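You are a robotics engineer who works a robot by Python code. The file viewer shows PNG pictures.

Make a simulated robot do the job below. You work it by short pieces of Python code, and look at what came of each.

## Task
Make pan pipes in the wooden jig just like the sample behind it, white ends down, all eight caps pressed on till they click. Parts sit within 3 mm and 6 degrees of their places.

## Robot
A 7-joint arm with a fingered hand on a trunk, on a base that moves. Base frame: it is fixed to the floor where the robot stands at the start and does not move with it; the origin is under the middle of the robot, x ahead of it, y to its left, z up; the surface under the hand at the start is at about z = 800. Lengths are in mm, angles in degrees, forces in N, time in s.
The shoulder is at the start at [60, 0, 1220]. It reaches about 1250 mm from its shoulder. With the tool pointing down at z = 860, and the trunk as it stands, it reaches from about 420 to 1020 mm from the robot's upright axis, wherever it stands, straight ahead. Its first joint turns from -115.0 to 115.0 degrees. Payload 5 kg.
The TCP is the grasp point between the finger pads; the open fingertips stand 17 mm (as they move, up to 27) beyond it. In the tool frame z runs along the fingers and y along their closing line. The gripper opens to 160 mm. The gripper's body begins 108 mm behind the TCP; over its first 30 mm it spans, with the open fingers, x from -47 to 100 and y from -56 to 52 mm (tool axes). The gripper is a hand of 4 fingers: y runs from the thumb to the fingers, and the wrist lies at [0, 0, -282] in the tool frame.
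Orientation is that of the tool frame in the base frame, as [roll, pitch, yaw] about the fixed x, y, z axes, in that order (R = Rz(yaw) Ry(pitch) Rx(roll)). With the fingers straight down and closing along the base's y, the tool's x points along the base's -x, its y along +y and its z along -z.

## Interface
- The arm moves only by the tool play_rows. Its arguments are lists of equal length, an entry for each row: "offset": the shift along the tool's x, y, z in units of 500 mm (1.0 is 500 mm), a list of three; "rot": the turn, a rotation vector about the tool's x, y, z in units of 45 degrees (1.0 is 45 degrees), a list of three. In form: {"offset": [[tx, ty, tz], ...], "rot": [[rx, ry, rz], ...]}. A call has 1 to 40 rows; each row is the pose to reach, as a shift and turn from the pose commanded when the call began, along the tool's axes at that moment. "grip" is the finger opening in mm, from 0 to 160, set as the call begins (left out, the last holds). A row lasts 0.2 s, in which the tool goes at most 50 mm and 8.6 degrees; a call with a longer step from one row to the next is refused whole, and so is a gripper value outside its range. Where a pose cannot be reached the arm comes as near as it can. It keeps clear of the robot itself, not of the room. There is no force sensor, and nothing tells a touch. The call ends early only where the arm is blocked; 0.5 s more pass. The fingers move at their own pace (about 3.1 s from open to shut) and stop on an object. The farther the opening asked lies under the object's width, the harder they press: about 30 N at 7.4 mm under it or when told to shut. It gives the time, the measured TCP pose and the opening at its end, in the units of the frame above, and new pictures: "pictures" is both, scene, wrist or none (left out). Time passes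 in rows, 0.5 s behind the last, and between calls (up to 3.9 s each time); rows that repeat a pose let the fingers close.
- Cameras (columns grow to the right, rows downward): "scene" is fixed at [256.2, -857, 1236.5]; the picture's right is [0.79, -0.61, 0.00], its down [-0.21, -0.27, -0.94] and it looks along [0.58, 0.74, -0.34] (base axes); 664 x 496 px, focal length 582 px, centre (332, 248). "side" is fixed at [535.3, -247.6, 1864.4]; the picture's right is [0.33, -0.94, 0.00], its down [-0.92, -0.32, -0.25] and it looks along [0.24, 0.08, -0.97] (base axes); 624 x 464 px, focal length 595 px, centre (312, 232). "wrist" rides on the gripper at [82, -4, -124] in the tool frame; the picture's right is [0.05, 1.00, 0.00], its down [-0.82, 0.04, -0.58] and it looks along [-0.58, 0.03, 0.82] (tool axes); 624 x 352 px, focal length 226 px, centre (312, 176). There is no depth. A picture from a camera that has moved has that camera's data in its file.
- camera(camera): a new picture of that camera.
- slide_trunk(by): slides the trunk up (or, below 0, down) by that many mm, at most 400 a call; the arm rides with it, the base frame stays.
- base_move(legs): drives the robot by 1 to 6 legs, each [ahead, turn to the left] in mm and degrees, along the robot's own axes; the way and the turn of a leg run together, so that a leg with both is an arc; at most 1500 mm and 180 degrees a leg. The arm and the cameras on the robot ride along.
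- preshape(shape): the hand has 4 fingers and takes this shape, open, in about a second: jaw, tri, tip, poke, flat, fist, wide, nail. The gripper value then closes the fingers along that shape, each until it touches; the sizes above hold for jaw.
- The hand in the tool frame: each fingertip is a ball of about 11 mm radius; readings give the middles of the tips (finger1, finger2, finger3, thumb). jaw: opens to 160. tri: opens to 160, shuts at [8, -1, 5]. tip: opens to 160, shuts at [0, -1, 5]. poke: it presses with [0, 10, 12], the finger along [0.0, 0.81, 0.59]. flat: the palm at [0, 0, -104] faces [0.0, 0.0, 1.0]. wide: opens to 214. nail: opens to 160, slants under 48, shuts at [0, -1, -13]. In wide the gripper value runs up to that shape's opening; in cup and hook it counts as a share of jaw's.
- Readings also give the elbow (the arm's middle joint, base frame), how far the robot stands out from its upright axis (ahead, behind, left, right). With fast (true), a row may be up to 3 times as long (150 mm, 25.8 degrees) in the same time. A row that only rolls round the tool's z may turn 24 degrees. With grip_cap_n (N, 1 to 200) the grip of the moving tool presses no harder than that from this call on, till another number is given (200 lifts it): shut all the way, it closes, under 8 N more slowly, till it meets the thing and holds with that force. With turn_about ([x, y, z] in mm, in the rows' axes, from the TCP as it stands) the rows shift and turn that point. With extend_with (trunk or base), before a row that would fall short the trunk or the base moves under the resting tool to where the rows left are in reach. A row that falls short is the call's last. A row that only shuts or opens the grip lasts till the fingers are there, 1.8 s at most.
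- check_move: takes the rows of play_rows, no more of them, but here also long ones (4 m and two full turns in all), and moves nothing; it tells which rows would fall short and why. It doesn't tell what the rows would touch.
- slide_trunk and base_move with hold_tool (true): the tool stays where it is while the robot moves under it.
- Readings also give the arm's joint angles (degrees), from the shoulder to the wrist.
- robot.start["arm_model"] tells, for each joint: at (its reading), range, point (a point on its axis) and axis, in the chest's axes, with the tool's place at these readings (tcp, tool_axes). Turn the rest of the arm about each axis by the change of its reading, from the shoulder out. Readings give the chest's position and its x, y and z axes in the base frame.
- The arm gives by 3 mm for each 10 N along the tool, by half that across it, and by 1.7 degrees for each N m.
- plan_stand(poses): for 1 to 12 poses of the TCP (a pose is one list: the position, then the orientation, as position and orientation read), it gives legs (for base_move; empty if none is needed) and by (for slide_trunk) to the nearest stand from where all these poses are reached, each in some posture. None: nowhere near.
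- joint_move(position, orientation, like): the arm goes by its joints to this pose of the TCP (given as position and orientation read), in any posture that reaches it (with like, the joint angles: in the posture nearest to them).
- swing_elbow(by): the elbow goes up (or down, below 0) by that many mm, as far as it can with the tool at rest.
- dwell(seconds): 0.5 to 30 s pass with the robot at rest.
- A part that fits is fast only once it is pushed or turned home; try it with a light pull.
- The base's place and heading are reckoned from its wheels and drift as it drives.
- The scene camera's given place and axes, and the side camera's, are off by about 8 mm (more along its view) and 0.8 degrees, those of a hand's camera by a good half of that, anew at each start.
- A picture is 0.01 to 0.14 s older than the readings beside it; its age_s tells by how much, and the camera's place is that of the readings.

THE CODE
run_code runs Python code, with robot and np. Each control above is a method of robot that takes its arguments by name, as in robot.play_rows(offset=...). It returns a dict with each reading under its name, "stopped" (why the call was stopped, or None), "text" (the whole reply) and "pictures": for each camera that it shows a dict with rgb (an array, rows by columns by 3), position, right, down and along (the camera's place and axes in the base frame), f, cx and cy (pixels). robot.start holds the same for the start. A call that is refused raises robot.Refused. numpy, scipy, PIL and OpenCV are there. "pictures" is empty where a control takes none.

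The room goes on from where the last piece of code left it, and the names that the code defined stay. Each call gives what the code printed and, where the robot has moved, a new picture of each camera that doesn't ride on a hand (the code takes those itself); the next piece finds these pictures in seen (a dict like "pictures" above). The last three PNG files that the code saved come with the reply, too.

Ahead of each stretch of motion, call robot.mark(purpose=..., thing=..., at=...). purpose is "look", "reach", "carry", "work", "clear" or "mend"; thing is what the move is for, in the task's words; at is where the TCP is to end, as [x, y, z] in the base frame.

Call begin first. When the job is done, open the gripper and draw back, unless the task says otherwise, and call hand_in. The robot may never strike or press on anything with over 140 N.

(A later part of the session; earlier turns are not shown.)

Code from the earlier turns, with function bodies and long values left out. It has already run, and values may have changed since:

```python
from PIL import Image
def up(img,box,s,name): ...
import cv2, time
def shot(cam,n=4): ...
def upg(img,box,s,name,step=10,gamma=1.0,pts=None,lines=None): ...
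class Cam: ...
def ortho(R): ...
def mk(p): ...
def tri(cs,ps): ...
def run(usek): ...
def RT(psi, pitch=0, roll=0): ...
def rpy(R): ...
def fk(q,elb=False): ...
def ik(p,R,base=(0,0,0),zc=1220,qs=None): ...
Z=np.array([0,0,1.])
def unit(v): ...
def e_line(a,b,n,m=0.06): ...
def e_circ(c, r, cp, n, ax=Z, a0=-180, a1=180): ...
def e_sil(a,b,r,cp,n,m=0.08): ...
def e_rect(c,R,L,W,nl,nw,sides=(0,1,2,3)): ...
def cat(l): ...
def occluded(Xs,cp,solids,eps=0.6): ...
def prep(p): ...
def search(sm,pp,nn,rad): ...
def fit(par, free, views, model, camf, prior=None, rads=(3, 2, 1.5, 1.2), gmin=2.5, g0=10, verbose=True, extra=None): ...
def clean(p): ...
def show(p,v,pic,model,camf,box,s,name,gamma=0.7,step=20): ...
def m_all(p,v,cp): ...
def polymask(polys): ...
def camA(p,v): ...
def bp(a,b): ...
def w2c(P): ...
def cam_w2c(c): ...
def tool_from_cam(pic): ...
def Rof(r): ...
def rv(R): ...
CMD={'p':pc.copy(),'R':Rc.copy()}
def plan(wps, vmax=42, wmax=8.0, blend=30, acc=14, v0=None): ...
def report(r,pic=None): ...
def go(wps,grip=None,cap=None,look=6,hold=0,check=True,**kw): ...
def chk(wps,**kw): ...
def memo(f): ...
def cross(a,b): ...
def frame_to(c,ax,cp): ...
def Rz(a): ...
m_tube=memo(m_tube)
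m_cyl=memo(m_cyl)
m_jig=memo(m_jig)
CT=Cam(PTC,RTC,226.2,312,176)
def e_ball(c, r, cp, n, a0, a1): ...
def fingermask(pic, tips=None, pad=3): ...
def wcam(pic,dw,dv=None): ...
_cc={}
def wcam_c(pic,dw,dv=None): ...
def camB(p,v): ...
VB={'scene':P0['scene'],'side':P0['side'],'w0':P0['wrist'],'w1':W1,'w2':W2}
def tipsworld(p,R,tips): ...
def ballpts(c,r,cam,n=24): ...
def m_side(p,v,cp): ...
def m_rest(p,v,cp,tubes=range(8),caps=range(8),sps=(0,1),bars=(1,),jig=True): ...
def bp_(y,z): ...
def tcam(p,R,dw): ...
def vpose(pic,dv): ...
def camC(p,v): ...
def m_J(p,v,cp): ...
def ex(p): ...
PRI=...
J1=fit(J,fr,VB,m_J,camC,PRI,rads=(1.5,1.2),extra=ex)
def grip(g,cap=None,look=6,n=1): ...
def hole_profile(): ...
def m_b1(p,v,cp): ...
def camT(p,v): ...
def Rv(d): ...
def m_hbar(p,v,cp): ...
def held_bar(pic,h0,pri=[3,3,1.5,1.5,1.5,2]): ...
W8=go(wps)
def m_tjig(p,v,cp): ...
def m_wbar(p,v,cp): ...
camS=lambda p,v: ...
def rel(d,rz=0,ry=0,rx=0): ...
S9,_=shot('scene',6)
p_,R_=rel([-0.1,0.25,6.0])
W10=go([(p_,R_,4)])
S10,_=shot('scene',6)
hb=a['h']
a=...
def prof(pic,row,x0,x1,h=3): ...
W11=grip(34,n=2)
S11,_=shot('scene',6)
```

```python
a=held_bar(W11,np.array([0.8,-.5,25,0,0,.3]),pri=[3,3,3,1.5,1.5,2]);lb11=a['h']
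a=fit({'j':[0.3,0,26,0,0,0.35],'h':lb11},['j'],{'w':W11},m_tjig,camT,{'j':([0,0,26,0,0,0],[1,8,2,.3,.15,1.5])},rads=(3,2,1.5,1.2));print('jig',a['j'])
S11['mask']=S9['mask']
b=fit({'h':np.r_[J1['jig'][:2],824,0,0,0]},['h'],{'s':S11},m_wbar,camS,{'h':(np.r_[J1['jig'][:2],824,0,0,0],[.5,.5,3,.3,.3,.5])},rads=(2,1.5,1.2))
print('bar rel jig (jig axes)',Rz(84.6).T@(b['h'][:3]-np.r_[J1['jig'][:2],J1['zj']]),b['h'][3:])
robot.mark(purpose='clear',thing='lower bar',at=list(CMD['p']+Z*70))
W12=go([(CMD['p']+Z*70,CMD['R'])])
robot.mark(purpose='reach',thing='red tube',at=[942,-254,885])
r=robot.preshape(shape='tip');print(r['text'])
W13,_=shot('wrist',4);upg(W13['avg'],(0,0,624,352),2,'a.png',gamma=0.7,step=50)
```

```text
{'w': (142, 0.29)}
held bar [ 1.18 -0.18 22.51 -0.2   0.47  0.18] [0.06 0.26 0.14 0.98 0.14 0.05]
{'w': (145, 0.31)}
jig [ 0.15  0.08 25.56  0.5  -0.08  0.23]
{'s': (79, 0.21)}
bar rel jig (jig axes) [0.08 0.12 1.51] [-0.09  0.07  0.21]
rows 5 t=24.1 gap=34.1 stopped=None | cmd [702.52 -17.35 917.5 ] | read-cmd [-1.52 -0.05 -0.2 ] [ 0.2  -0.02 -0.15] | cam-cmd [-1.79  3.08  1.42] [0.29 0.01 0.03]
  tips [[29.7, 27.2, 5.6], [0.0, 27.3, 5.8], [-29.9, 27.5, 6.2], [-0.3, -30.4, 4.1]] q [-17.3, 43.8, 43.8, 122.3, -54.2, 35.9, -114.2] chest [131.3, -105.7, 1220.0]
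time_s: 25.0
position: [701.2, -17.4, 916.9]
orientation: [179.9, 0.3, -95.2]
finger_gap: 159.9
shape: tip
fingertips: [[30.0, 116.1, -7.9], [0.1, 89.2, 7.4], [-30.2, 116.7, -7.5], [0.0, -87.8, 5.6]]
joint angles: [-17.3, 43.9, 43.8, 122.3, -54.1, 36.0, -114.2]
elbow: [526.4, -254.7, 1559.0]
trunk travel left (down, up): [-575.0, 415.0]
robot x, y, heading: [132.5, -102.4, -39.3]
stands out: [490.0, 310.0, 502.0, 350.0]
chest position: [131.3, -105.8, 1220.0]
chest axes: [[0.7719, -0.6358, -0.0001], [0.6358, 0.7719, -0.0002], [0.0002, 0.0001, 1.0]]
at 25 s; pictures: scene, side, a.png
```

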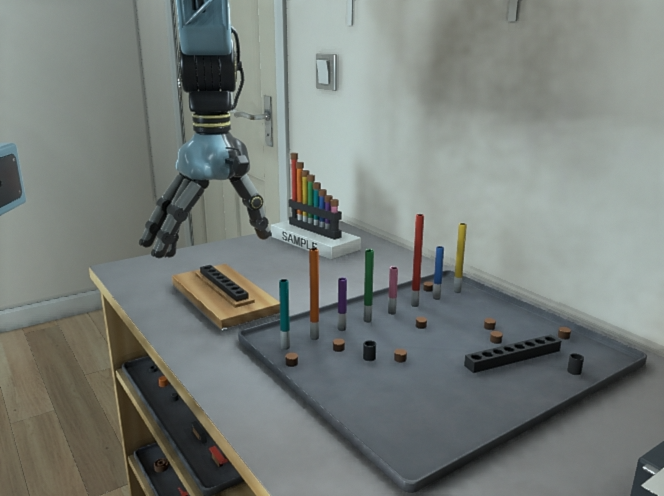

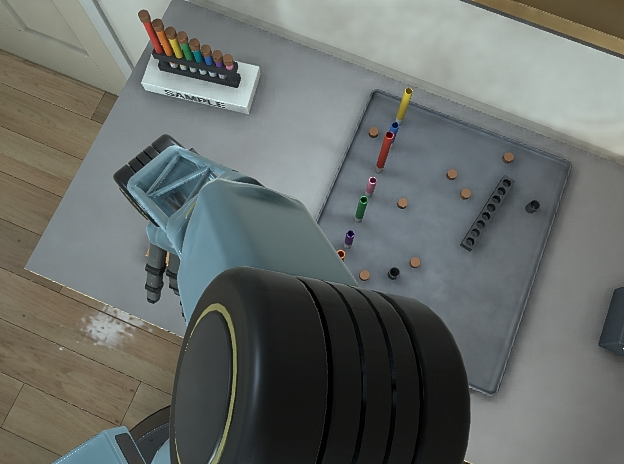

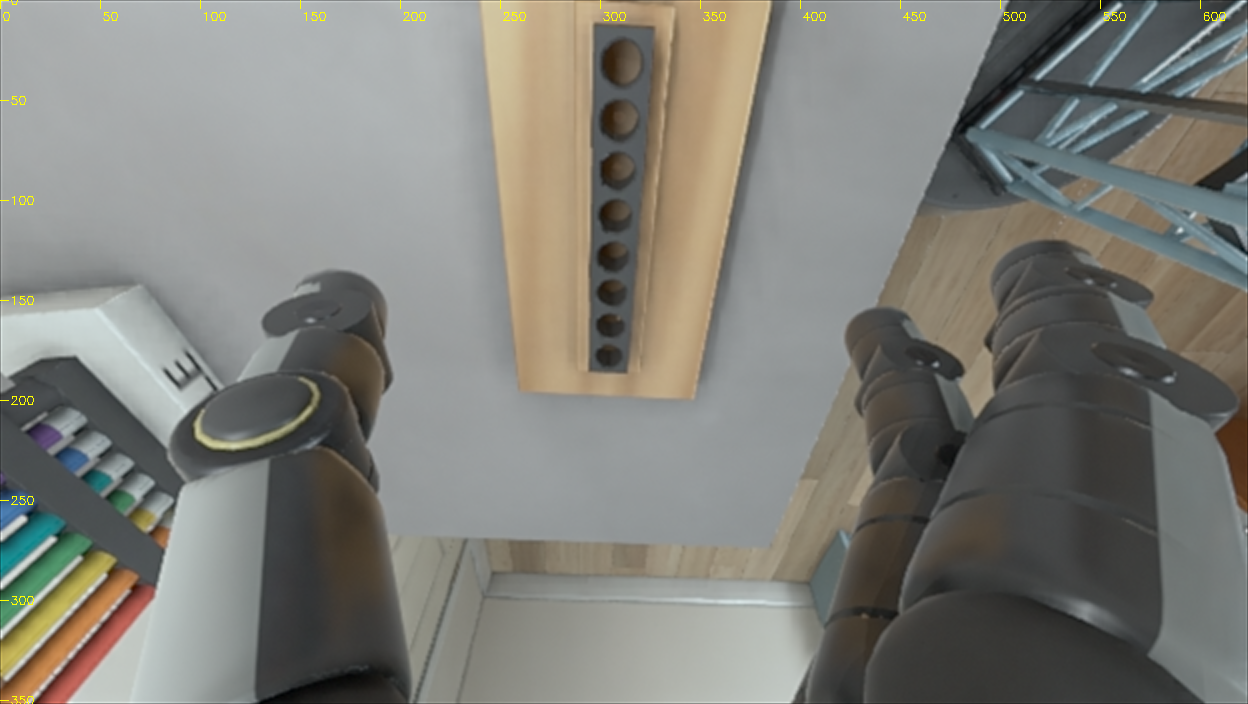

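```python
def _m_bar2(c,R,D,cp,wrist,holes=range(8)):
    L,W,H_,pt,rh,ch=D;c=np.asarray(c,float);t=c+R[:,2]*H_
    l=[e_rect(t,R,L,W,30,8),e_rect(c,R,L,W,20,5)]
    for i in holes:
        h=t+R[:,0]*pt*(i-3.5)
        if wrist: l.append(e_circ(h-R[:,2]*ch,rh,cp,12,R[:,2]))
        else: l.append(e_circ(h,rh+ch,cp,4,R[:,2],-60,60))
    return l,[('box',c+R[:,2]*(H_-ch-.1)/2,R,[L/2,W/2,(H_-ch-.1)/2])]
m_bar2=memo(_m_bar2)
W13['cmd']=W12['cmd'];W13['r']=r;W13['mask']=fingermask(W13);W12['mask']=fingermask(W12);W11['mask']=fingermask(W11,pad=2)
S13,_=shot('scene',8)
for k,v in dict(w8=W8,w11=W11,w12=W12,w13=W13,S13=S13).items(): VB[k]=v
S13['mask']=np.zeros((496,664),bool);S13['mask'][:262,:280]=True
M=clean(J1);M['vw6']=np.array([-1.49,2.15,0.82,0.13,0.12,0.23]);M['BD2']=np.array([155.8,21.9,16.6,18.97,6.95,0.8]);M['lb']=np.array([*M['jig'],0.]);del M['BD']
def m_M(p,v,cp):
    l=[];s=[];z0=float(p['z0']);wr=v[0]=='w'
    def add(a): l.extend(a[0]);s.extend(a[1])
    if v not in('w8','w11','w12','w13'):
        for i in range(8): add(m_tube([*p['txy'][i],z0],Z,p['tL'][i],float(p['rt']),cp,band=float(p['band'])))
        for i in range(8): add(m_cyl([*p['cxy'][i],z0],Z,p['cap'][0],p['cap'][1],cp))
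        for i in range(2): add(m_cyl([*p['sxy'][i],z0],Z,p['sp'][0],p['sp'][1],cp))
        add(m_bar2([*p['bar'][1][:2],z0],Rz(p['bar'][1][2]),p['BD2'],cp,wr))
    if v in('scene','side','w0','w1','w2'): add(m_bar2([*p['bar'][0][:2],z0],Rz(p['bar'][0][2]),p['BD2'],cp,wr))
    if v in('w5','w6'): add(m_bar2([*p['b1'][:2],z0],Rz(p['b1'][2]),p['BD2'],cp,wr))
    late=v in('w11','w12','w13','S13')
    if late: add(m_bar2([*p['lb'][:2],float(p['zj'])+p['lb'][3]],Rz(p['lb'][2]),p['BD2'],cp,wr))
    add(m_jig(p['jig'],p['zj'],p['JD'],inner=not late))
    if late:
        R=Rz(p['jig'][2]);s.append(('box',np.r_[p['jig'][:2],float(p['zj'])+2.8],R,[84.5,17.5,2.8]))
    if v=='w8': s.append(('box',np.array([712.4,-17.8,852]),Rz(84.6),[79,12.5,9]))
    return (*cat(l),s)
for v in['w8','w11','w12','w13']:
    M['v'+v]=np.array([4.3,0.5,1,0.1,0.1,0.])
    a=fit(M,['v'+v],{v:VB[v]},m_M,camC,{'v'+v:(M['v'+v],[2,2,2,.2,.2,.5])},rads=(3,2,1.5));M=clean(a);print(v,M['v'+v])
def ex2(p):
    c=CT.mod(p['dw']);r=list((c.proj(np.array([0,0,5.2]))-[306.75,163])/[0.5,1.5])
    ks=[v for v in VB if v[0]=='w' and v!='w0']
    V=np.array([p['v'+v] for v in ks]);r+=list(((V-V.mean(0))/[.6,.6,.6,.12,.12,.2]).ravel())
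    Rm=np.array([np.r_[np.array(VB[v]['r']['position'])-VB[v]['cmd'][0],rv(Rof(VB[v]['r'])@VB[v]['cmd'][1].T)] for v in ks if 'r' in VB[v]])
    r+=list((V.mean(0)-Rm.mean(0))/[.4,.4,.4,.07,.07,.07])
    return np.array(r)
fr=[k for k in M if k!='b'];t=time.time()
M1=fit(M,fr,VB,m_M,camC,PRI,rads=(1.5,1.2),extra=ex2);print(time.time()-t)
for k in fr: print(k,M1[k].round(2).tolist(), M1['_sd'][k].round(2).tolist() if M1[k].size<8 else '')
show(M1,'w11',W11,m_M,camC,(250,0,380,260),5,'a.png',gamma=.7)
show(M1,'S13',S13,m_M,camC,(185,250,275,320),14,'b.png',gamma=.6)
```

```text
{'w8': (43, 0.17)}
w8 [ 4.12  0.08  1.37 -0.12  0.05 -0.09]
{'w11': (230, 0.29)}
w11 [ 4.19  1.26 -1.34  0.48 -0.26 -0.17]
{'w12': (238, 0.32)}
w12 [ 3.46  1.78 -0.25  0.09 -0.07 -0.42]
{'w13': (264, 0.31)}
w13 [ 3.58  0.87  1.04  0.15  0.07 -0.29]
{'scene': (920, 0.18), 'side': (918, 0.21), 'w0': (716, 0.2), 'w1': (585, 0.24), 'w2': (533, 0.21), 'w3': (341, 0.2), 'w4': (286, 0.23), 'w5': (500, 0.23), 'w6': (465, 0.2), 'w8': (48, 0.18), 'w11': (235, 0.22), 'w12': (237, 0.21), 'w13': (261, 0.19), 'S13': (829, 0.19)}
62.57735514640808
dscene [9.77, -1.14, 5.98, -0.03, -0.46, -0.2] [1.56, 1.65, 1.24, 0.02, 0.1, 0.04]
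dside [4.66, -1.92, 5.68, -0.06, -0.1, -0.54] [1.04, 1.47, 1.89, 0.07, 0.06, 0.1]
dw [3.21, 1.2, 2.49, -0.07, -0.09, -0.6] [0.34, 0.9, 1.57, 0.06, 0.09, 0.1]
z0 808.94 1.91
txy [[942.65, -254.39], [736.55, -237.05], [1045.48, -263.37], [839.67, -245.69], [684.99, -232.69], [993.94, -259.12], [788.03, -241.42], [891.05, -250.26]] 
tL [160.91, 144.11, 128.3, 120.1, 106.15, 94.76, 83.56, 79.75] 
rt 6.5 0.03
band 29.52 0.08
cxy [[665.8, -275.53], [743.59, -285.71], [792.9, -364.56], [892.77, -314.11], [1010.63, -224.14], [974.08, -385.86], [945.18, -418.91], [1038.41, -477.34]] 
cap [11.87, 8.65] [0.06, 0.03]
sxy [[760.8, -334.05], [956.38, -540.22]] [[0.72, 0.53], [1.28, 0.72]]
sp [22.57, 8.84] [0.11, 0.05]
bar [[742.16, -435.44, -4.88], [921.81, -465.79, -16.32]] [[0.8, 0.51, 0.11], [1.12, 0.66, 0.11]]
jig [702.03, -19.56, 84.93] [0.55, 0.81, 0.11]
zj 826.39 1.9
JD [218.66, 108.92, 6.78, 157.05, 23.92, 169.16, 35.87] [0.48, 0.23, 0.13, 0.43, 0.14, 0.48, 0.1]
dw0 [-6.29, -1.82, 0.06, -0.11, 0.35, -0.45] [1.0, 1.14, 1.42, 0.04, 0.07, 0.09]
vw1 [-0.11, -0.28, 0.68, -0.04, 0.28, 0.1] [0.52, 0.57, 0.57, 0.08, 0.09, 0.08]
vw2 [-1.67, 1.11, -0.29, 0.29, 0.26, -0.1] [0.43, 0.43, 0.42, 0.07, 0.07, 0.07]
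vw3 [-1.46, 0.77, 0.04, 0.2, 0.22, -0.31] [0.43, 0.44, 0.43, 0.07, 0.07, 0.08]
vw4 [-1.34, 1.01, 1.06, 0.1, 0.11, 0.16] [0.46, 0.47, 0.46, 0.08, 0.07, 0.08]
vw5 [-0.81, 1.05, 1.25, 0.12, 0.09, -0.09] [0.44, 0.44, 0.42, 0.07, 0.06, 0.08]
b1 [723.74, -467.53, -7.53] [0.81, 0.53, 0.11]
vw6 [-1.54, 1.37, 0.73, 0.11, 0.14, 0.19] [0.44, 0.44, 0.43, 0.07, 0.06, 0.08]
BD2 [155.46, 21.79, 16.64, 18.88, 7.01, -0.07] [0.32, 0.05, 0.06, 0.04, 0.02, 0.05]
lb [702.17, -19.8, 85.09, 1.38] [0.55, 0.81, 0.11, 0.14]
vw8 [-0.83, -0.05, 0.39, 0.09, 0.18, -0.01] [0.47, 0.5, 0.44, 0.09, 0.12, 0.1]
vw11 [-0.64, 0.9, 0.61, 0.14, 0.22, -0.09] [0.46, 0.47, 0.43, 0.08, 0.1, 0.08]
vw12 [-1.28, 1.35, 0.68, 0.18, 0.13, -0.2] [0.47, 0.48, 0.44, 0.1, 0.11, 0.09]
vw13 [-1.2, 1.37, 0.46, 0.2, 0.19, -0.2] [0.47, 0.48, 0.44, 0.09, 0.1, 0.08]
at 25 s; pictures: a.png, b.png
```

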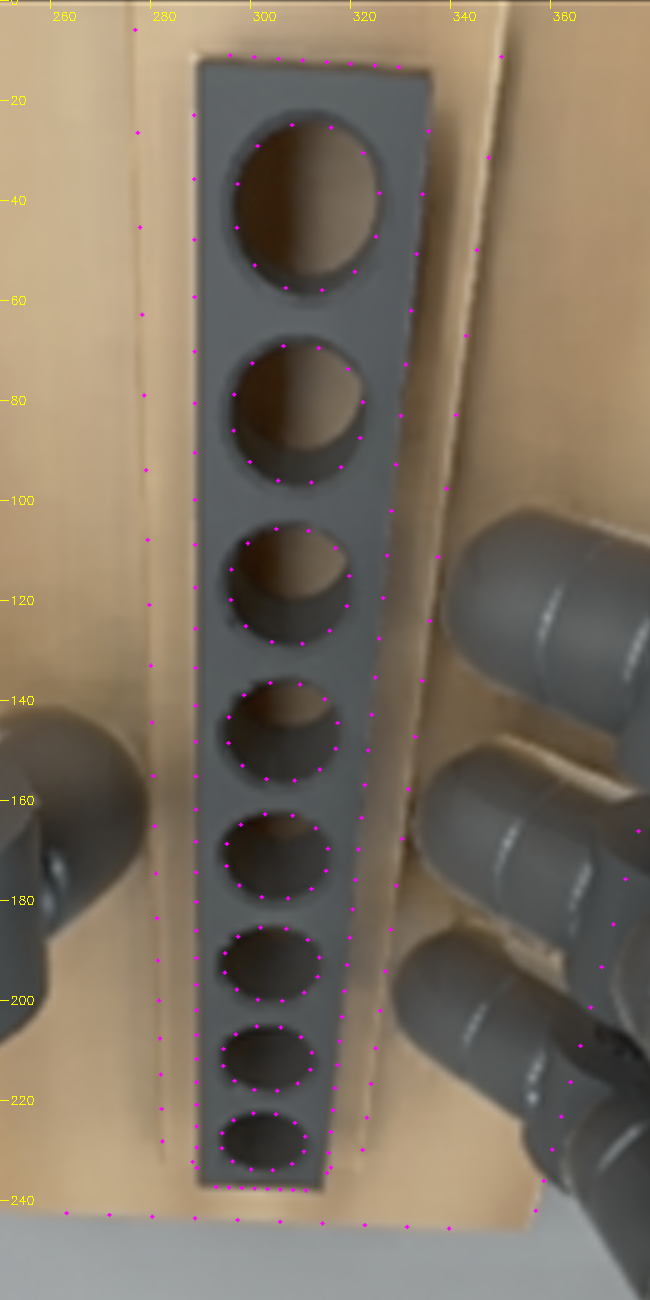

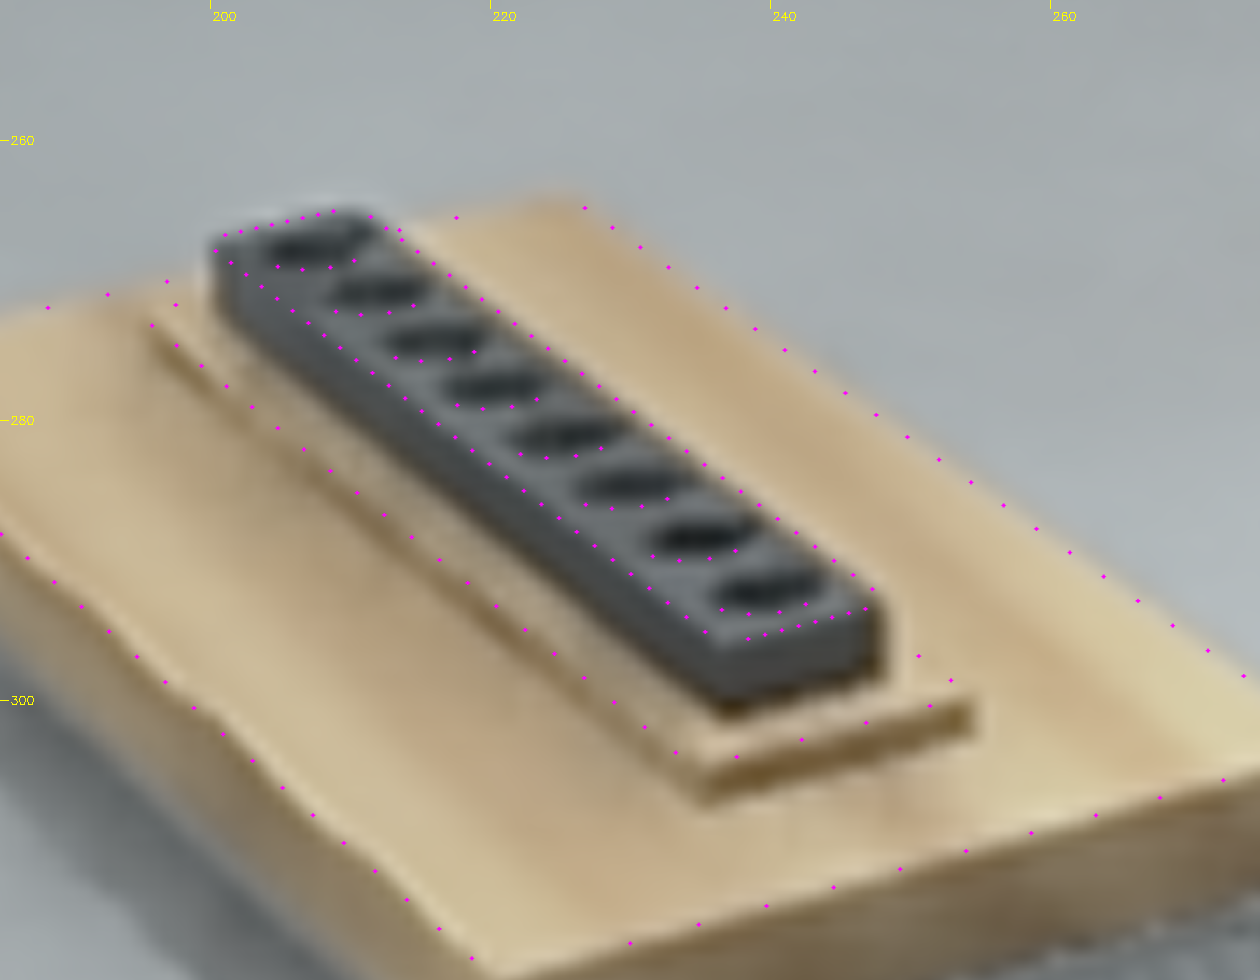

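```python
M=clean(M1);DW=M['dw'].copy();CTc=CT.mod(DW);cS=camC(M,'scene');cD=camC(M,'side')
OFF=np.array([-1.2,0.95,0.4]);ROFF=np.array([0.15,0.17,-0.05])
def cmdpose(p,R):  # true pose wanted -> pose to command
    return np.asarray(p,float)-OFF,Rv(ROFF).T@R
z0=float(M['z0']);zj=float(M['zj']);rowyaw=-4.87;Rrow=RT(rowyaw);erow=Rz(rowyaw)@[1,0,0]
tr=np.r_[M['txy'][0],z0+78]
pa,Ra=cmdpose(tr-erow*80+Z*100,Rrow)
wps=[([730,-60,1000],RT(65),None,50),(pa+[-15,30,12],RT(5),32,30),(pa,Ra,25)]
chk(wps)
robot.mark(purpose='reach',thing='red tube',at=list(tr))
W14=go(wps,grip=40,cap=200,vmax=36,wmax=7)
upg(W14['avg'],(0,0,624,352),2,'a.png',gamma=0.7,step=50)
```

```text
17 every row is in reach
fingertips at the last pose, as now bent (base frame): [[843.0, -130.0, 995.0], [871.0, -159.0, 981.0], [903.0, -135.0, 995.0], [856.0, -335.0, 982.0]]
rows 17 t=28.8 gap=40.6 stopped=None | cmd [ 864.14 -248.55  986.54] | read-cmd [-1.74  3.05  0.26] [-0.06  0.09 -0.18] | cam-cmd [-2.05  0.88 -0.34] [-0.04  0.04 -0.11]
  tips [[29.6, 122.1, -12.1], [-0.3, 30.1, 6.1], [-29.8, 124.4, -13.8], [-0.2, -33.2, 3.6]] q [-10.1, 42.8, 29.1, 98.3, -27.5, 46.0, -72.4] chest [131.2, -105.7, 1220.0]
at 29 s; pictures: scene, side, a.png
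```

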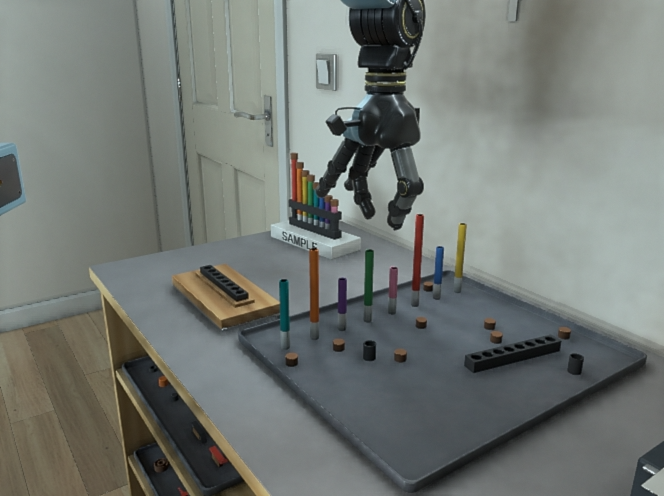

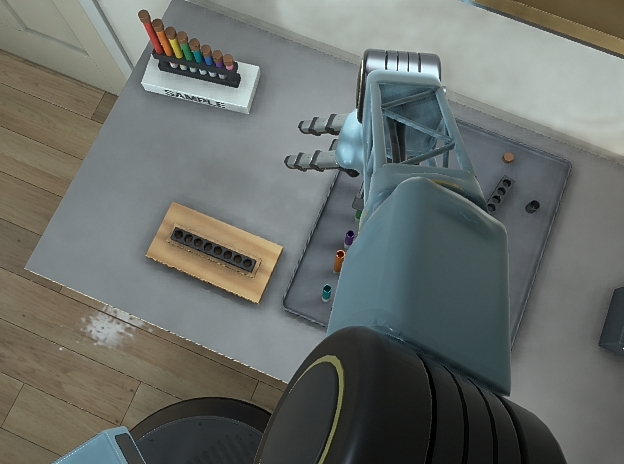

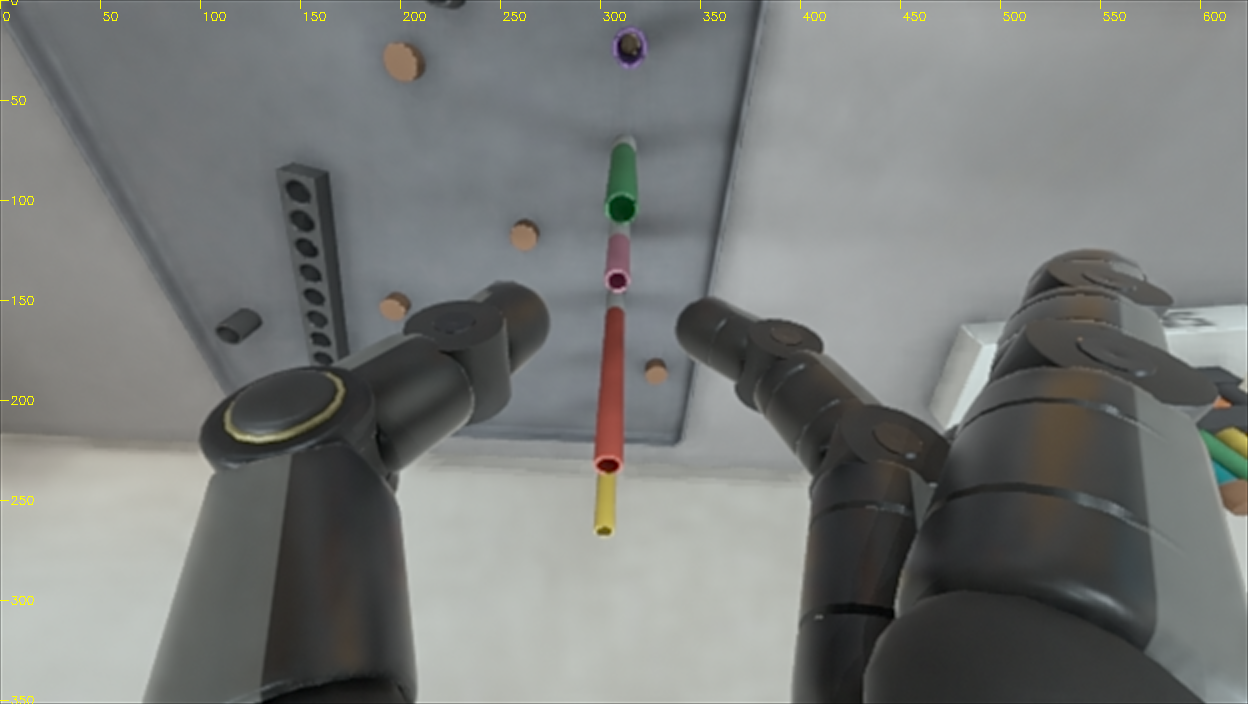

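```python
ST=dict(tubes=set(range(8)),caps=set(range(8)),sps={0,1},bar2=True)
BD2=M['BD2'].copy();RTU=6.5;BAND=float(M['band']);TL=M['tL'].copy();CAPH,CAPR=M['cap'];SPH,SPR=M['sp']
def tray_parts(cp,wr,skip=()):
    l=[];s=[]
    def add(a): l.extend(a[0]);s.extend(a[1])
    for i in ST['tubes']:
        if ('t',i) not in skip: add(m_tube([*M['txy'][i],z0],Z,TL[i],RTU,cp,band=BAND))
    for i in ST['caps']:
        if ('c',i) not in skip: add(m_cyl([*M['cxy'][i],z0],Z,CAPH,CAPR,cp))
    for i in ST['sps']:
        if ('s',i) not in skip: add(m_cyl([*M['sxy'][i],z0],Z,SPH,SPR,cp))
    if ST['bar2']: add(m_bar2([*M['bar'][1][:2],z0],Rz(M['bar'][1][2]),BD2,cp,wr))
    return l,s
def m_tray(p,v,cp):
    l,s=tray_parts(cp,v[0]=='w');return (*cat(l),s)
def mkcamf(pic):
    def f(p,v):
        if v[0]=='s': return cS
        if v[0]=='d': return cD
        key=(id(pic),p['v'].tobytes())
        if key not in _cc: _cc[key]=tcam(*vpose(pic,p['v']),DW)
        return _cc[key]
    return f
V0=np.r_[OFF,ROFF];SV=np.array([1,1,.6,.12,.12,.3])
def locate(pic,model=m_tray,rads=(3,2,1.5)):
    pic['mask']=fingermask(pic,pad=2);_cc.clear()
    a=fit({'v':V0},['v'],{'w':pic},model,mkcamf(pic),{'v':(V0,SV)},rads=rads);pic['v']=a['v'];pic['pose']=vpose(pic,a['v'])
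    print('true-cmd',a['v'],a['_sd']['v']);return a
a=locate(W14)
pa,Ra=cmdpose(tr,Rrow)
W15=go([(pa+Z*22-erow*8,Ra,28,15),(pa,Ra,14)])
a=locate(W15);p,R=W15['pose'];print('tube in tool',R.T@(np.r_[M['txy'][0],z0]-p),R.T@(np.r_[M['txy'][0],z0+72]-p))
show(a,'w',W15,m_tray,mkcamf(W15),(0,0,624,352),2.2,'a.png')
```

```text
{'w': (400, 0.23)}
true-cmd [-1.42  0.06  0.06  0.15  0.24 -0.15] [0.19 0.1  0.19 0.04 0.06 0.03]
rows 7 t=30.8 gap=40.5 stopped=None | cmd [ 943.85 -255.34  886.54] | read-cmd [-1.25  1.04 -0.24] [-0.27  0.    0.02] | cam-cmd [-1.01  1.71 -1.14] [-0.04 -0.03  0.05]
  tips [[29.7, 125.5, -15.4], [-0.3, 30.1, 6.1], [-29.8, 124.4, -13.8], [-0.2, -33.2, 3.6]] q [-15.2, 57.0, 25.7, 83.6, -30.4, 46.3, -72.8] chest [131.2, -105.8, 1220.0]
{'w': (355, 0.31)}
true-cmd [-1.56 -0.38 -0.41  0.07  0.14 -0.03] [0.09 0.05 0.12 0.03 0.04 0.02]
tube in tool [-0.2   1.46 77.19] [-0.25  1.36  5.19]
at 31 s; pictures: scene, side, a.png
```

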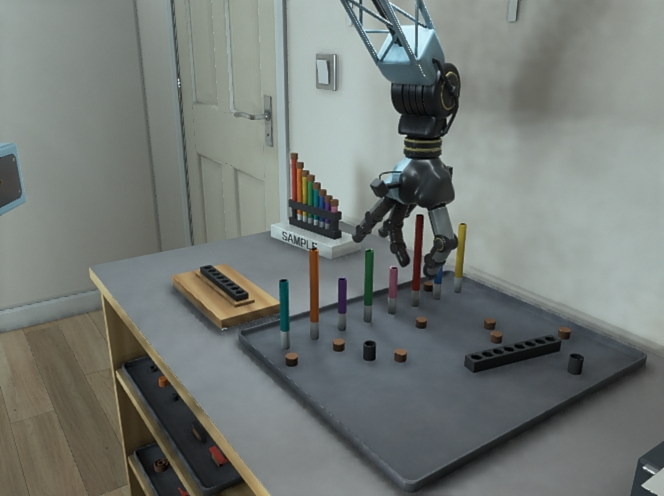

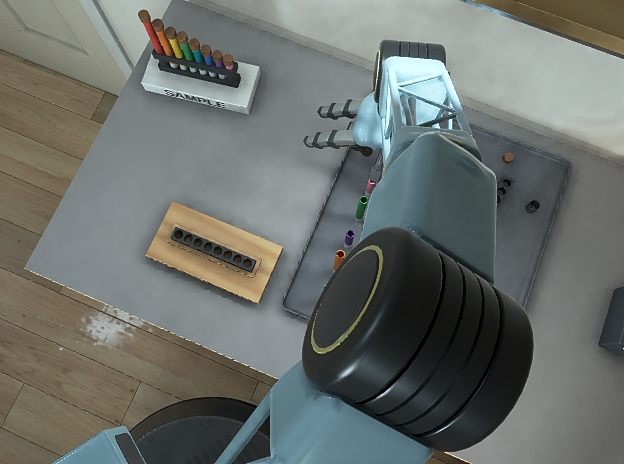

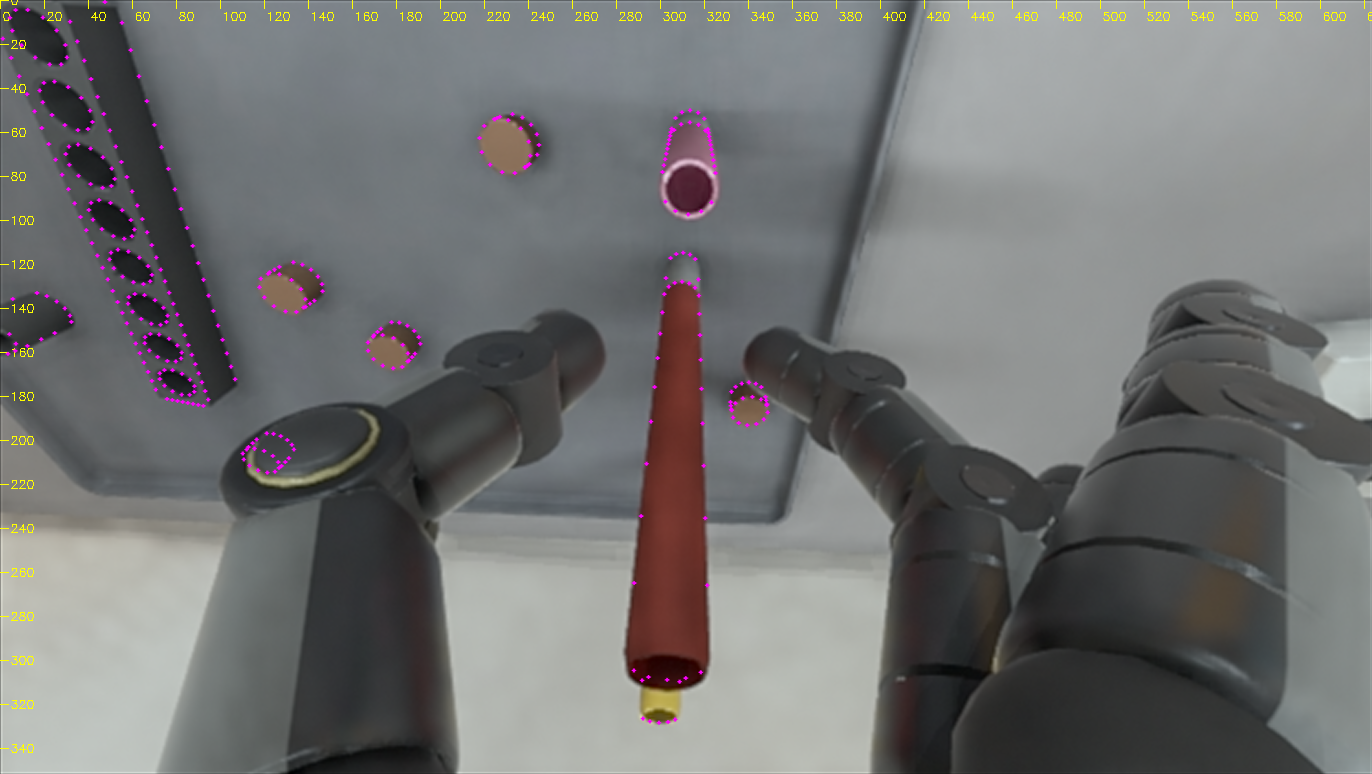

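```python
def axis_of(t):  # t: lean toward +x and +y in degrees, for an axis along 'up'
    return unit([np.tan(np.radians(t[0])),np.tan(np.radians(t[1])),1.])
def _m_tube2(b,ax,L,cp):
    b=np.asarray(b,float);t=b+ax*L
    return [e_sil(b,t,RTU,cp,26,0.03),e_circ(b,RTU,cp,9,ax,-65,65),e_circ(t,RTU,cp,9,ax,115,245),e_circ(b+ax*BAND,RTU,cp,9,ax,-60,60)],[('cyl',b,t,RTU)]
m_tube2=memo(_m_tube2)
def held_tube(pic,i,h0,pri=[2,2,.7,2,2],rads=(3,2,1.5)):
    # h: bottom centre in the tool frame, lean of the axis (toward tool +x,+y going up)
    pic['mask']=fingermask(pic,pad=0)
    def mod(p,v,cp):
        h=p['h'];l,s=m_tube2(h[:3],axis_of(h[3:])*[1,1,-1],TL[i],cp);return (*cat(l),s)
    a=fit({'h':h0},['h'],{'w':pic},mod,camT,{'h':(h0,pri)},rads=rads);print('held tube',a['h'],a['_sd']['h']);a['_mod']=mod;return a
a0=held_tube(W15,0,np.array([-.2,1.4,77.2,0,0]),pri=[2,2,.3,.1,.1])
W16=go([rel([-0.2,1.35,0])],grip=0,cap=9,hold=5)
a=held_tube(W16,0,np.array([0,0,77.2,0,0]),pri=[2,2,.3,2,2])
show(a,'w',W16,a['_mod'],camT,(220,90,400,330),4,'a.png')
```

```text
{'w': (73, 0.24)}
held tube [-0.02  1.4  76.28  0.02 -0.1 ] [0.14 0.09 0.14 0.09 0.05]
rows 6 t=32.4 gap=9.5 stopped=None | cmd [ 944.16 -254.01  886.53] | read-cmd [-1.06  0.51  1.17] [-0.27  0.    0.02] | cam-cmd [ 0.26  1.88 -0.35] [-0.07 -0.16  0.1 ]
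  tips [[29.7, 124.3, -14.1], [0.1, 14.8, 6.1], [-30.4, 121.9, -11.9], [0.7, -18.0, 4.1]] q [-15.3, 56.9, 25.7, 83.6, -30.4, 46.2, -72.7] chest [131.3, -105.8, 1220.0]
{'w': (68, 0.19)}
held tube [ 0.16 -0.39 76.25  0.01  0.39] [0.12 0.1  0.2  0.17 0.05]
at 32 s; pictures: scene, side, a.png
```

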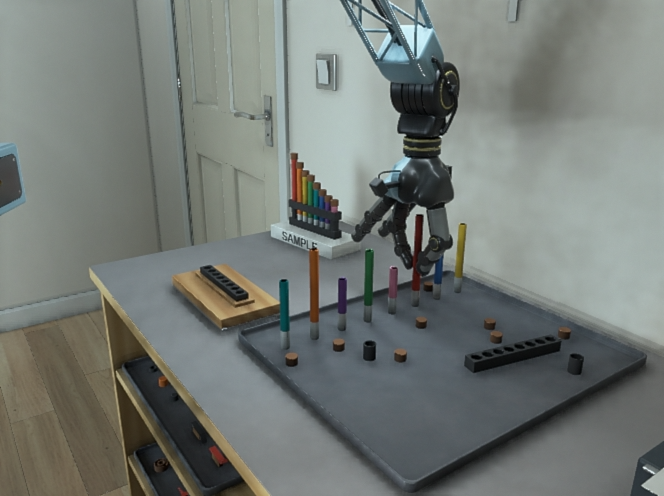

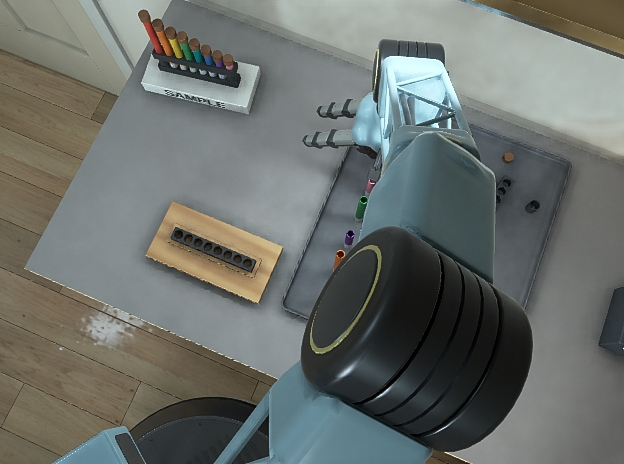

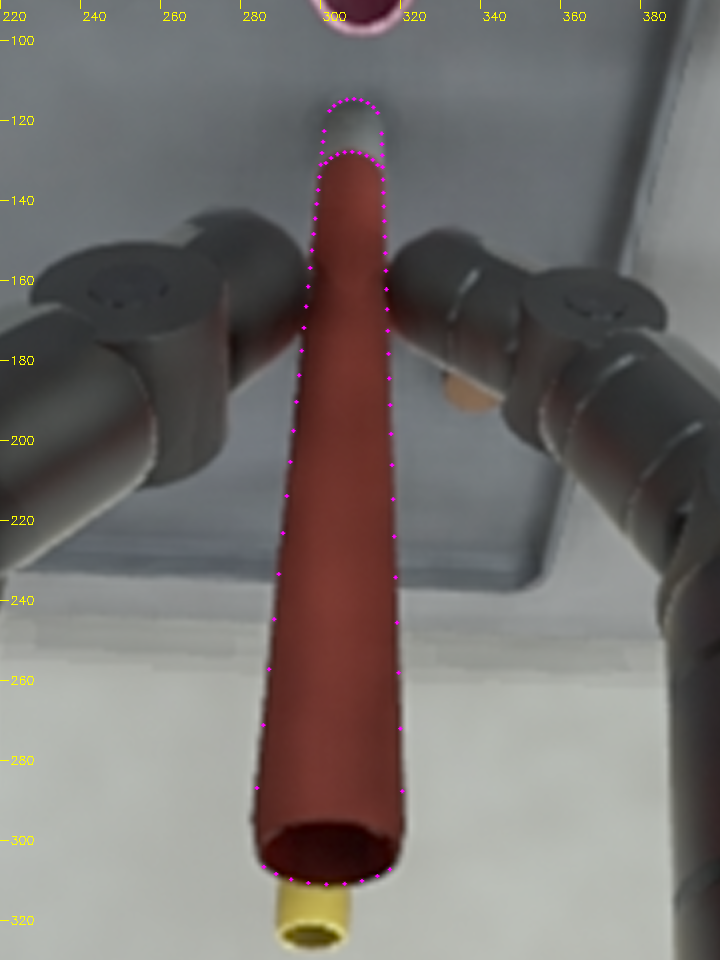

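```python
ht=a['h'].copy();ST['tubes'].discard(0)
LB=M['lb'].copy();ZB=zj+LB[3];ZT=ZB+BD2[2];jyaw=LB[2];Rjig=RT(jyaw);ej=Rz(jyaw)@[1,0,0]
def hole(i,z): return np.r_[LB[:2],z]+ej*BD2[3]*(3.5-i)
OFF=np.array([-1.0,0.9,0.4])
def hover_pose(target,hoff,R=None):
    R=Rjig if R is None else R
    return cmdpose(target-R@hoff,R)
ph,Rh=hover_pose(hole(0,ZT+5),ht[:3])
wps=[(CMD['p']+Z*32,CMD['R'],18,14),([918,-160,940],RT(2),32,35),([ph[0]+25,ph[1]-20,955],RT(80),None,25),(ph+Z*14,Rh,24,8),(ph,Rh,12)]
chk(wps)
robot.mark(purpose='carry',thing='red tube',at=list(ph-Z*21))
W17=go(wps)
a=held_tube(W17,0,ht,pri=[2,2,.5,2,2]);ht=a['h']
show(a,'w',W17,a['_mod'],camT,(220,0,400,330),3.5,'a.png')
S17,_=shot('scene',6);upg(S17['avg'],(170,150,290,320),7,'b.png',gamma=.7)
```

```text
19 every row is in reach
fingertips at the last pose, as now bent (base frame): [[581.0, 27.0, 941.0], [692.0, 47.0, 921.0], [588.0, 86.0, 939.0], [725.0, 45.0, 923.0]]
rows 19 t=36.7 gap=8.8 stopped=None | cmd [708.45  45.31 925.25] | read-cmd [-1.65  0.49  1.05] [ 0.15  0.17 -0.04] | cam-cmd [0.82 1.77 0.3 ] [ 0.18  0.05 -0.03]
  tips [[29.6, 103.0, 0.8], [-0.1, 14.3, 7.1], [-29.8, 109.7, -2.8], [0.1, -17.0, 3.6]] q [-23.3, 44.8, 44.8, 119.0, -52.8, 38.6, -110.3] chest [131.1, -105.7, 1220.4]
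{'w': (49, 0.41)}
held tube [-0.15 -3.62 76.46 -0.18  2.05] [0.14 0.13 0.35 0.29 0.1 ]
at 37 s; pictures: scene, side, a.png, b.png
```

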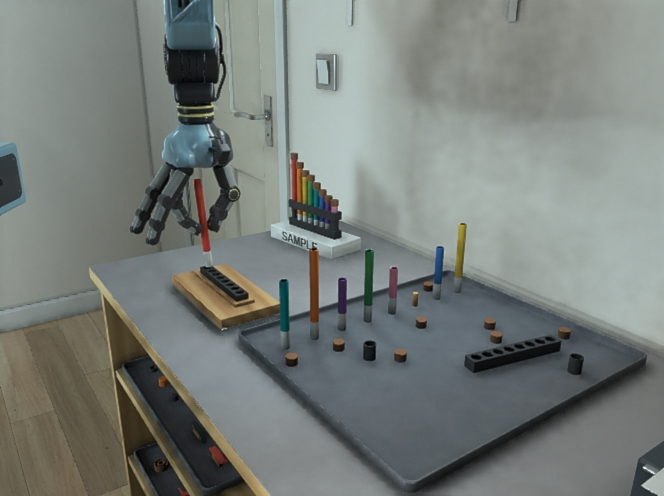

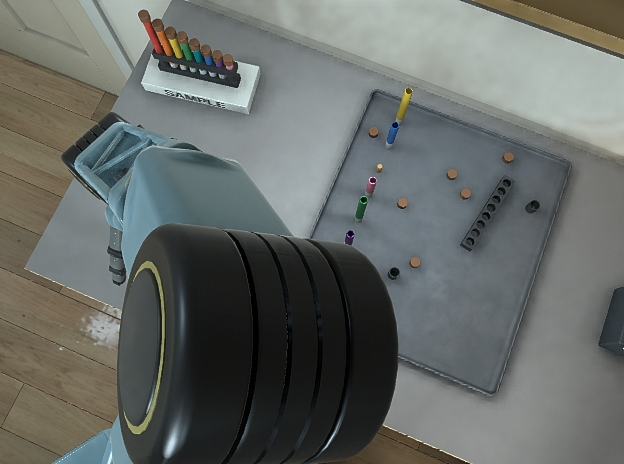

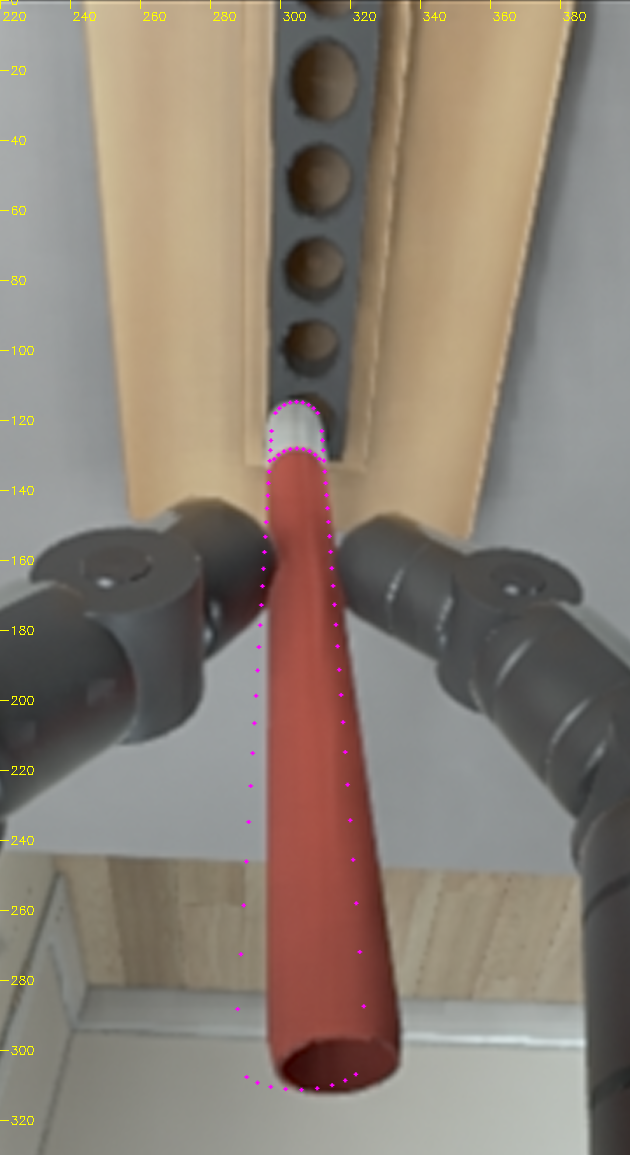

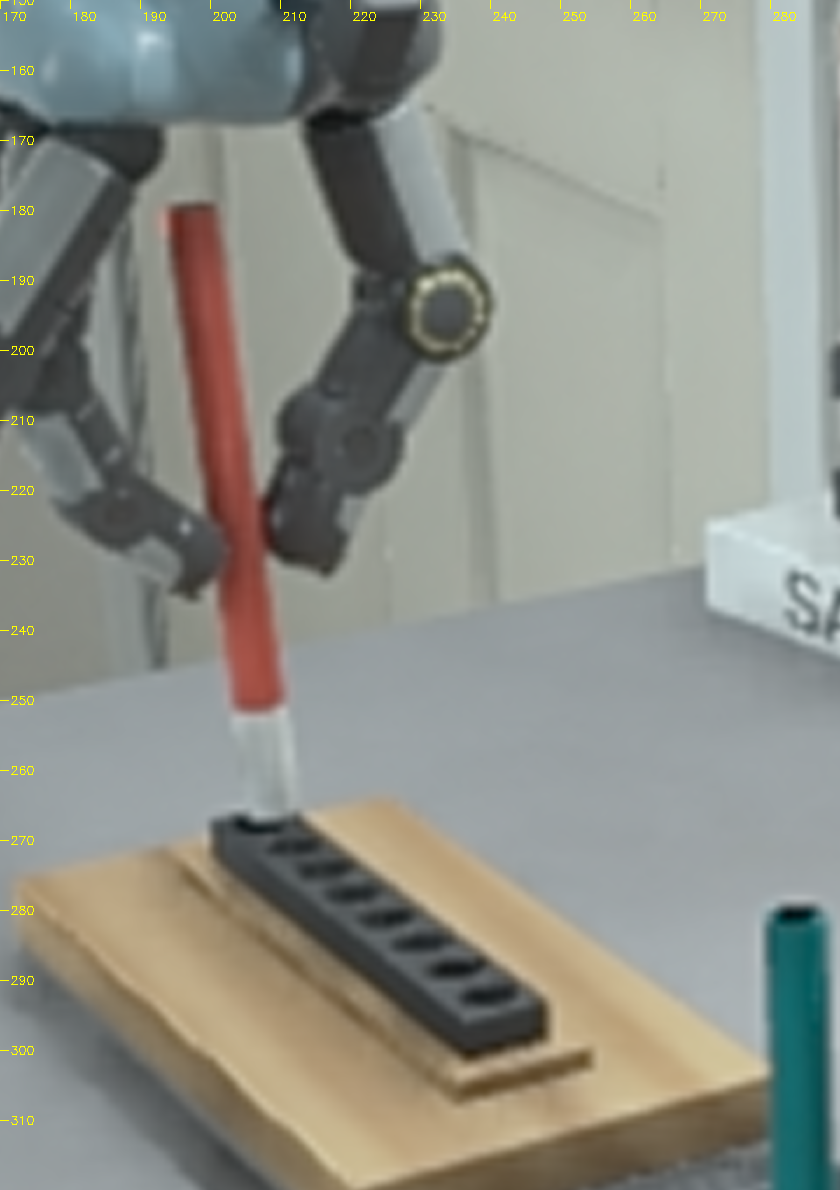

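```python
a=held_tube(W17,0,np.array([0,-4.3,76.4,0,3.7]),pri=[2,2,.5,2,2],rads=(4,3,2,1.5));ht=a['h']
JD=M['JD'].copy()
ASM=dict(tubes={},sps={},ub=None,caps={})   # tubes: i->[x,y,leanx,leany] in the map
def jig_parts(cp,wr,p=None):
    l=[];s=[]
    def add(a): l.extend(a[0]);s.extend(a[1])
    add(m_bar2([*LB[:2],ZB],Rz(LB[2]),BD2,cp,wr));add(m_jig(M['jig'],zj,JD,inner=False))
    s.append(('box',np.r_[M['jig'][:2],zj+2.8],Rz(M['jig'][2]),[84.5,17.5,2.8]))
    for i,t in ASM['tubes'].items(): add(m_tube2(np.r_[t[:2],ZB],axis_of(t[2:]),TL[i],cp))
    for i,t in ASM['sps'].items(): add(m_cyl([*t,ZT],Z,SPH,SPR,cp))
    if ASM['ub'] is not None:
        u=ASM['ub'] if p is None or 'ub' not in p else p['ub'];add(m_bar2([*u[:2],u[3]],Rz(u[2]),BD2,cp,wr))
    for i,t in ASM['caps'].items(): add(m_cyl(t,Z,CAPH,CAPR,cp))
    return l,s
def scenemask(pic,pose,tips):
    m=np.zeros((496,664),np.uint8);p,R=pose
    for i,t in enumerate(tips):
        t=np.array(t,float)
        if i==3: ch=[(t,13.5),(t+[0,-20,-18],17),(np.array([0,min(t[1]-40,-58),-50]),17),(np.array([0,-40,-105]),17)]
        elif t[1]>80: ch=[(t,12),(np.array([t[0],40,-105]),16)]
        else: ch=[(t,11.5),(t+[0,20,-14],13),(np.array([t[0],max(t[1]+42,55),-45]),15),(np.array([t[0],38,-105]),15)]
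        for (a,ra),(b,rb) in zip(ch[:-1],ch[1:]):
            for s in np.linspace(0,1,12): cv2.fillPoly(m,[ballpts(p+R@(a+s*(b-a)),ra+s*(rb-ra),cS,12).round().astype(np.int32)],1)
    for c,rr in[([0,0,-150],48),([0,30,-135],32),([0,-30,-135],32),([82,-4,-128],22)]: cv2.fillPoly(m,[ballpts(p+R@np.array(c,float),rr,cS,16).round().astype(np.int32)],1)
    return m>0
def tube_over(pic,i,h0,Sp=None,zs=.6,name=None):
    pic['mask']=fingermask(pic,pad=1);_cc.clear()
    if Sp is None: Sp,_=shot('scene',8)
    Sp['mask']=scenemask(Sp,vpose(pic,V0),pic['r']['fingertips'])
    def mod(p,v,cp):
        P_,R=vpose(pic,p['v']);h=p['h'];l,s=jig_parts(cp,v[0]=='w',p)
        l2,s2=m_tube2(P_+R@h[:3],R@(axis_of(h[3:])*[1,1,-1]),TL[i],cp);return (*cat(l+l2),s+s2)
    cf=mkcamf(pic)
    a=fit({'v':V0,'h':h0},['v','h'],{'w':pic,'s':Sp},mod,cf,{'v':(V0,SV),'h':(h0,[2,2,zs,2,2])},rads=(2.5,1.8,1.3))
    P_,R=vpose(pic,a['v']);h=a['h'];b=P_+R@h[:3];ax=R@(axis_of(h[3:])*[1,1,-1]);pic['v']=a['v'];pic['pose']=(P_,R)
    Rj=Rz(jyaw);print('true-cmd',a['v'],'held',h,'sd',a['_sd']['h'])
    print('bottom rel hole (along,across,up from lower bar top)',Rj.T@(b-hole(i,ZT)),'lean',np.degrees(Rj.T@ax)[:2])
    q=CTc.proj(h[:3]);o1=show(a,'w',pic,mod,cf,(240,0,380,220),5,None)
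    o2=show(a,'s',Sp,mod,cf,(180,170,265,307.5),8,None)
    Image.fromarray(np.hstack([o1,o2])).save(name or 'a.png')
    return dict(b=b,ax=ax,h=h,v=a['v'],P=P_,R=R)
t=tube_over(W17,0,ht,S17)
upg(S17['avg'],(385,270,445,330),12,'b.png',gamma=.7)
print(cS.proj(np.array([[*M['txy'][0],z0+k] for k in(0,10,20,25,30)])))
```

```text
{'w': (69, 0.29)}
held tube [ 0.12 -4.5  75.31  0.41  3.58] [0.13 0.12 0.26 0.22 0.07]
{'w': (216, 0.22), 's': (260, 0.2)}
true-cmd [-1.55  0.17  0.41  0.12  0.17 -0.16] held [ 0.05 -4.46 76.22 -0.36  3.7 ] sd [0.12 0.11 0.2  0.18 0.06]
bottom rel hole (along,across,up from lower bar top) [-0.71 -3.57  5.04] lean [0.39 3.7 ]
[[414.87 305.18]
 [415.17 299.91]
 [415.47 294.6 ]
 [415.62 291.94]
 [415.77 289.26]]
at 37 s; pictures: a.png, b.png
```

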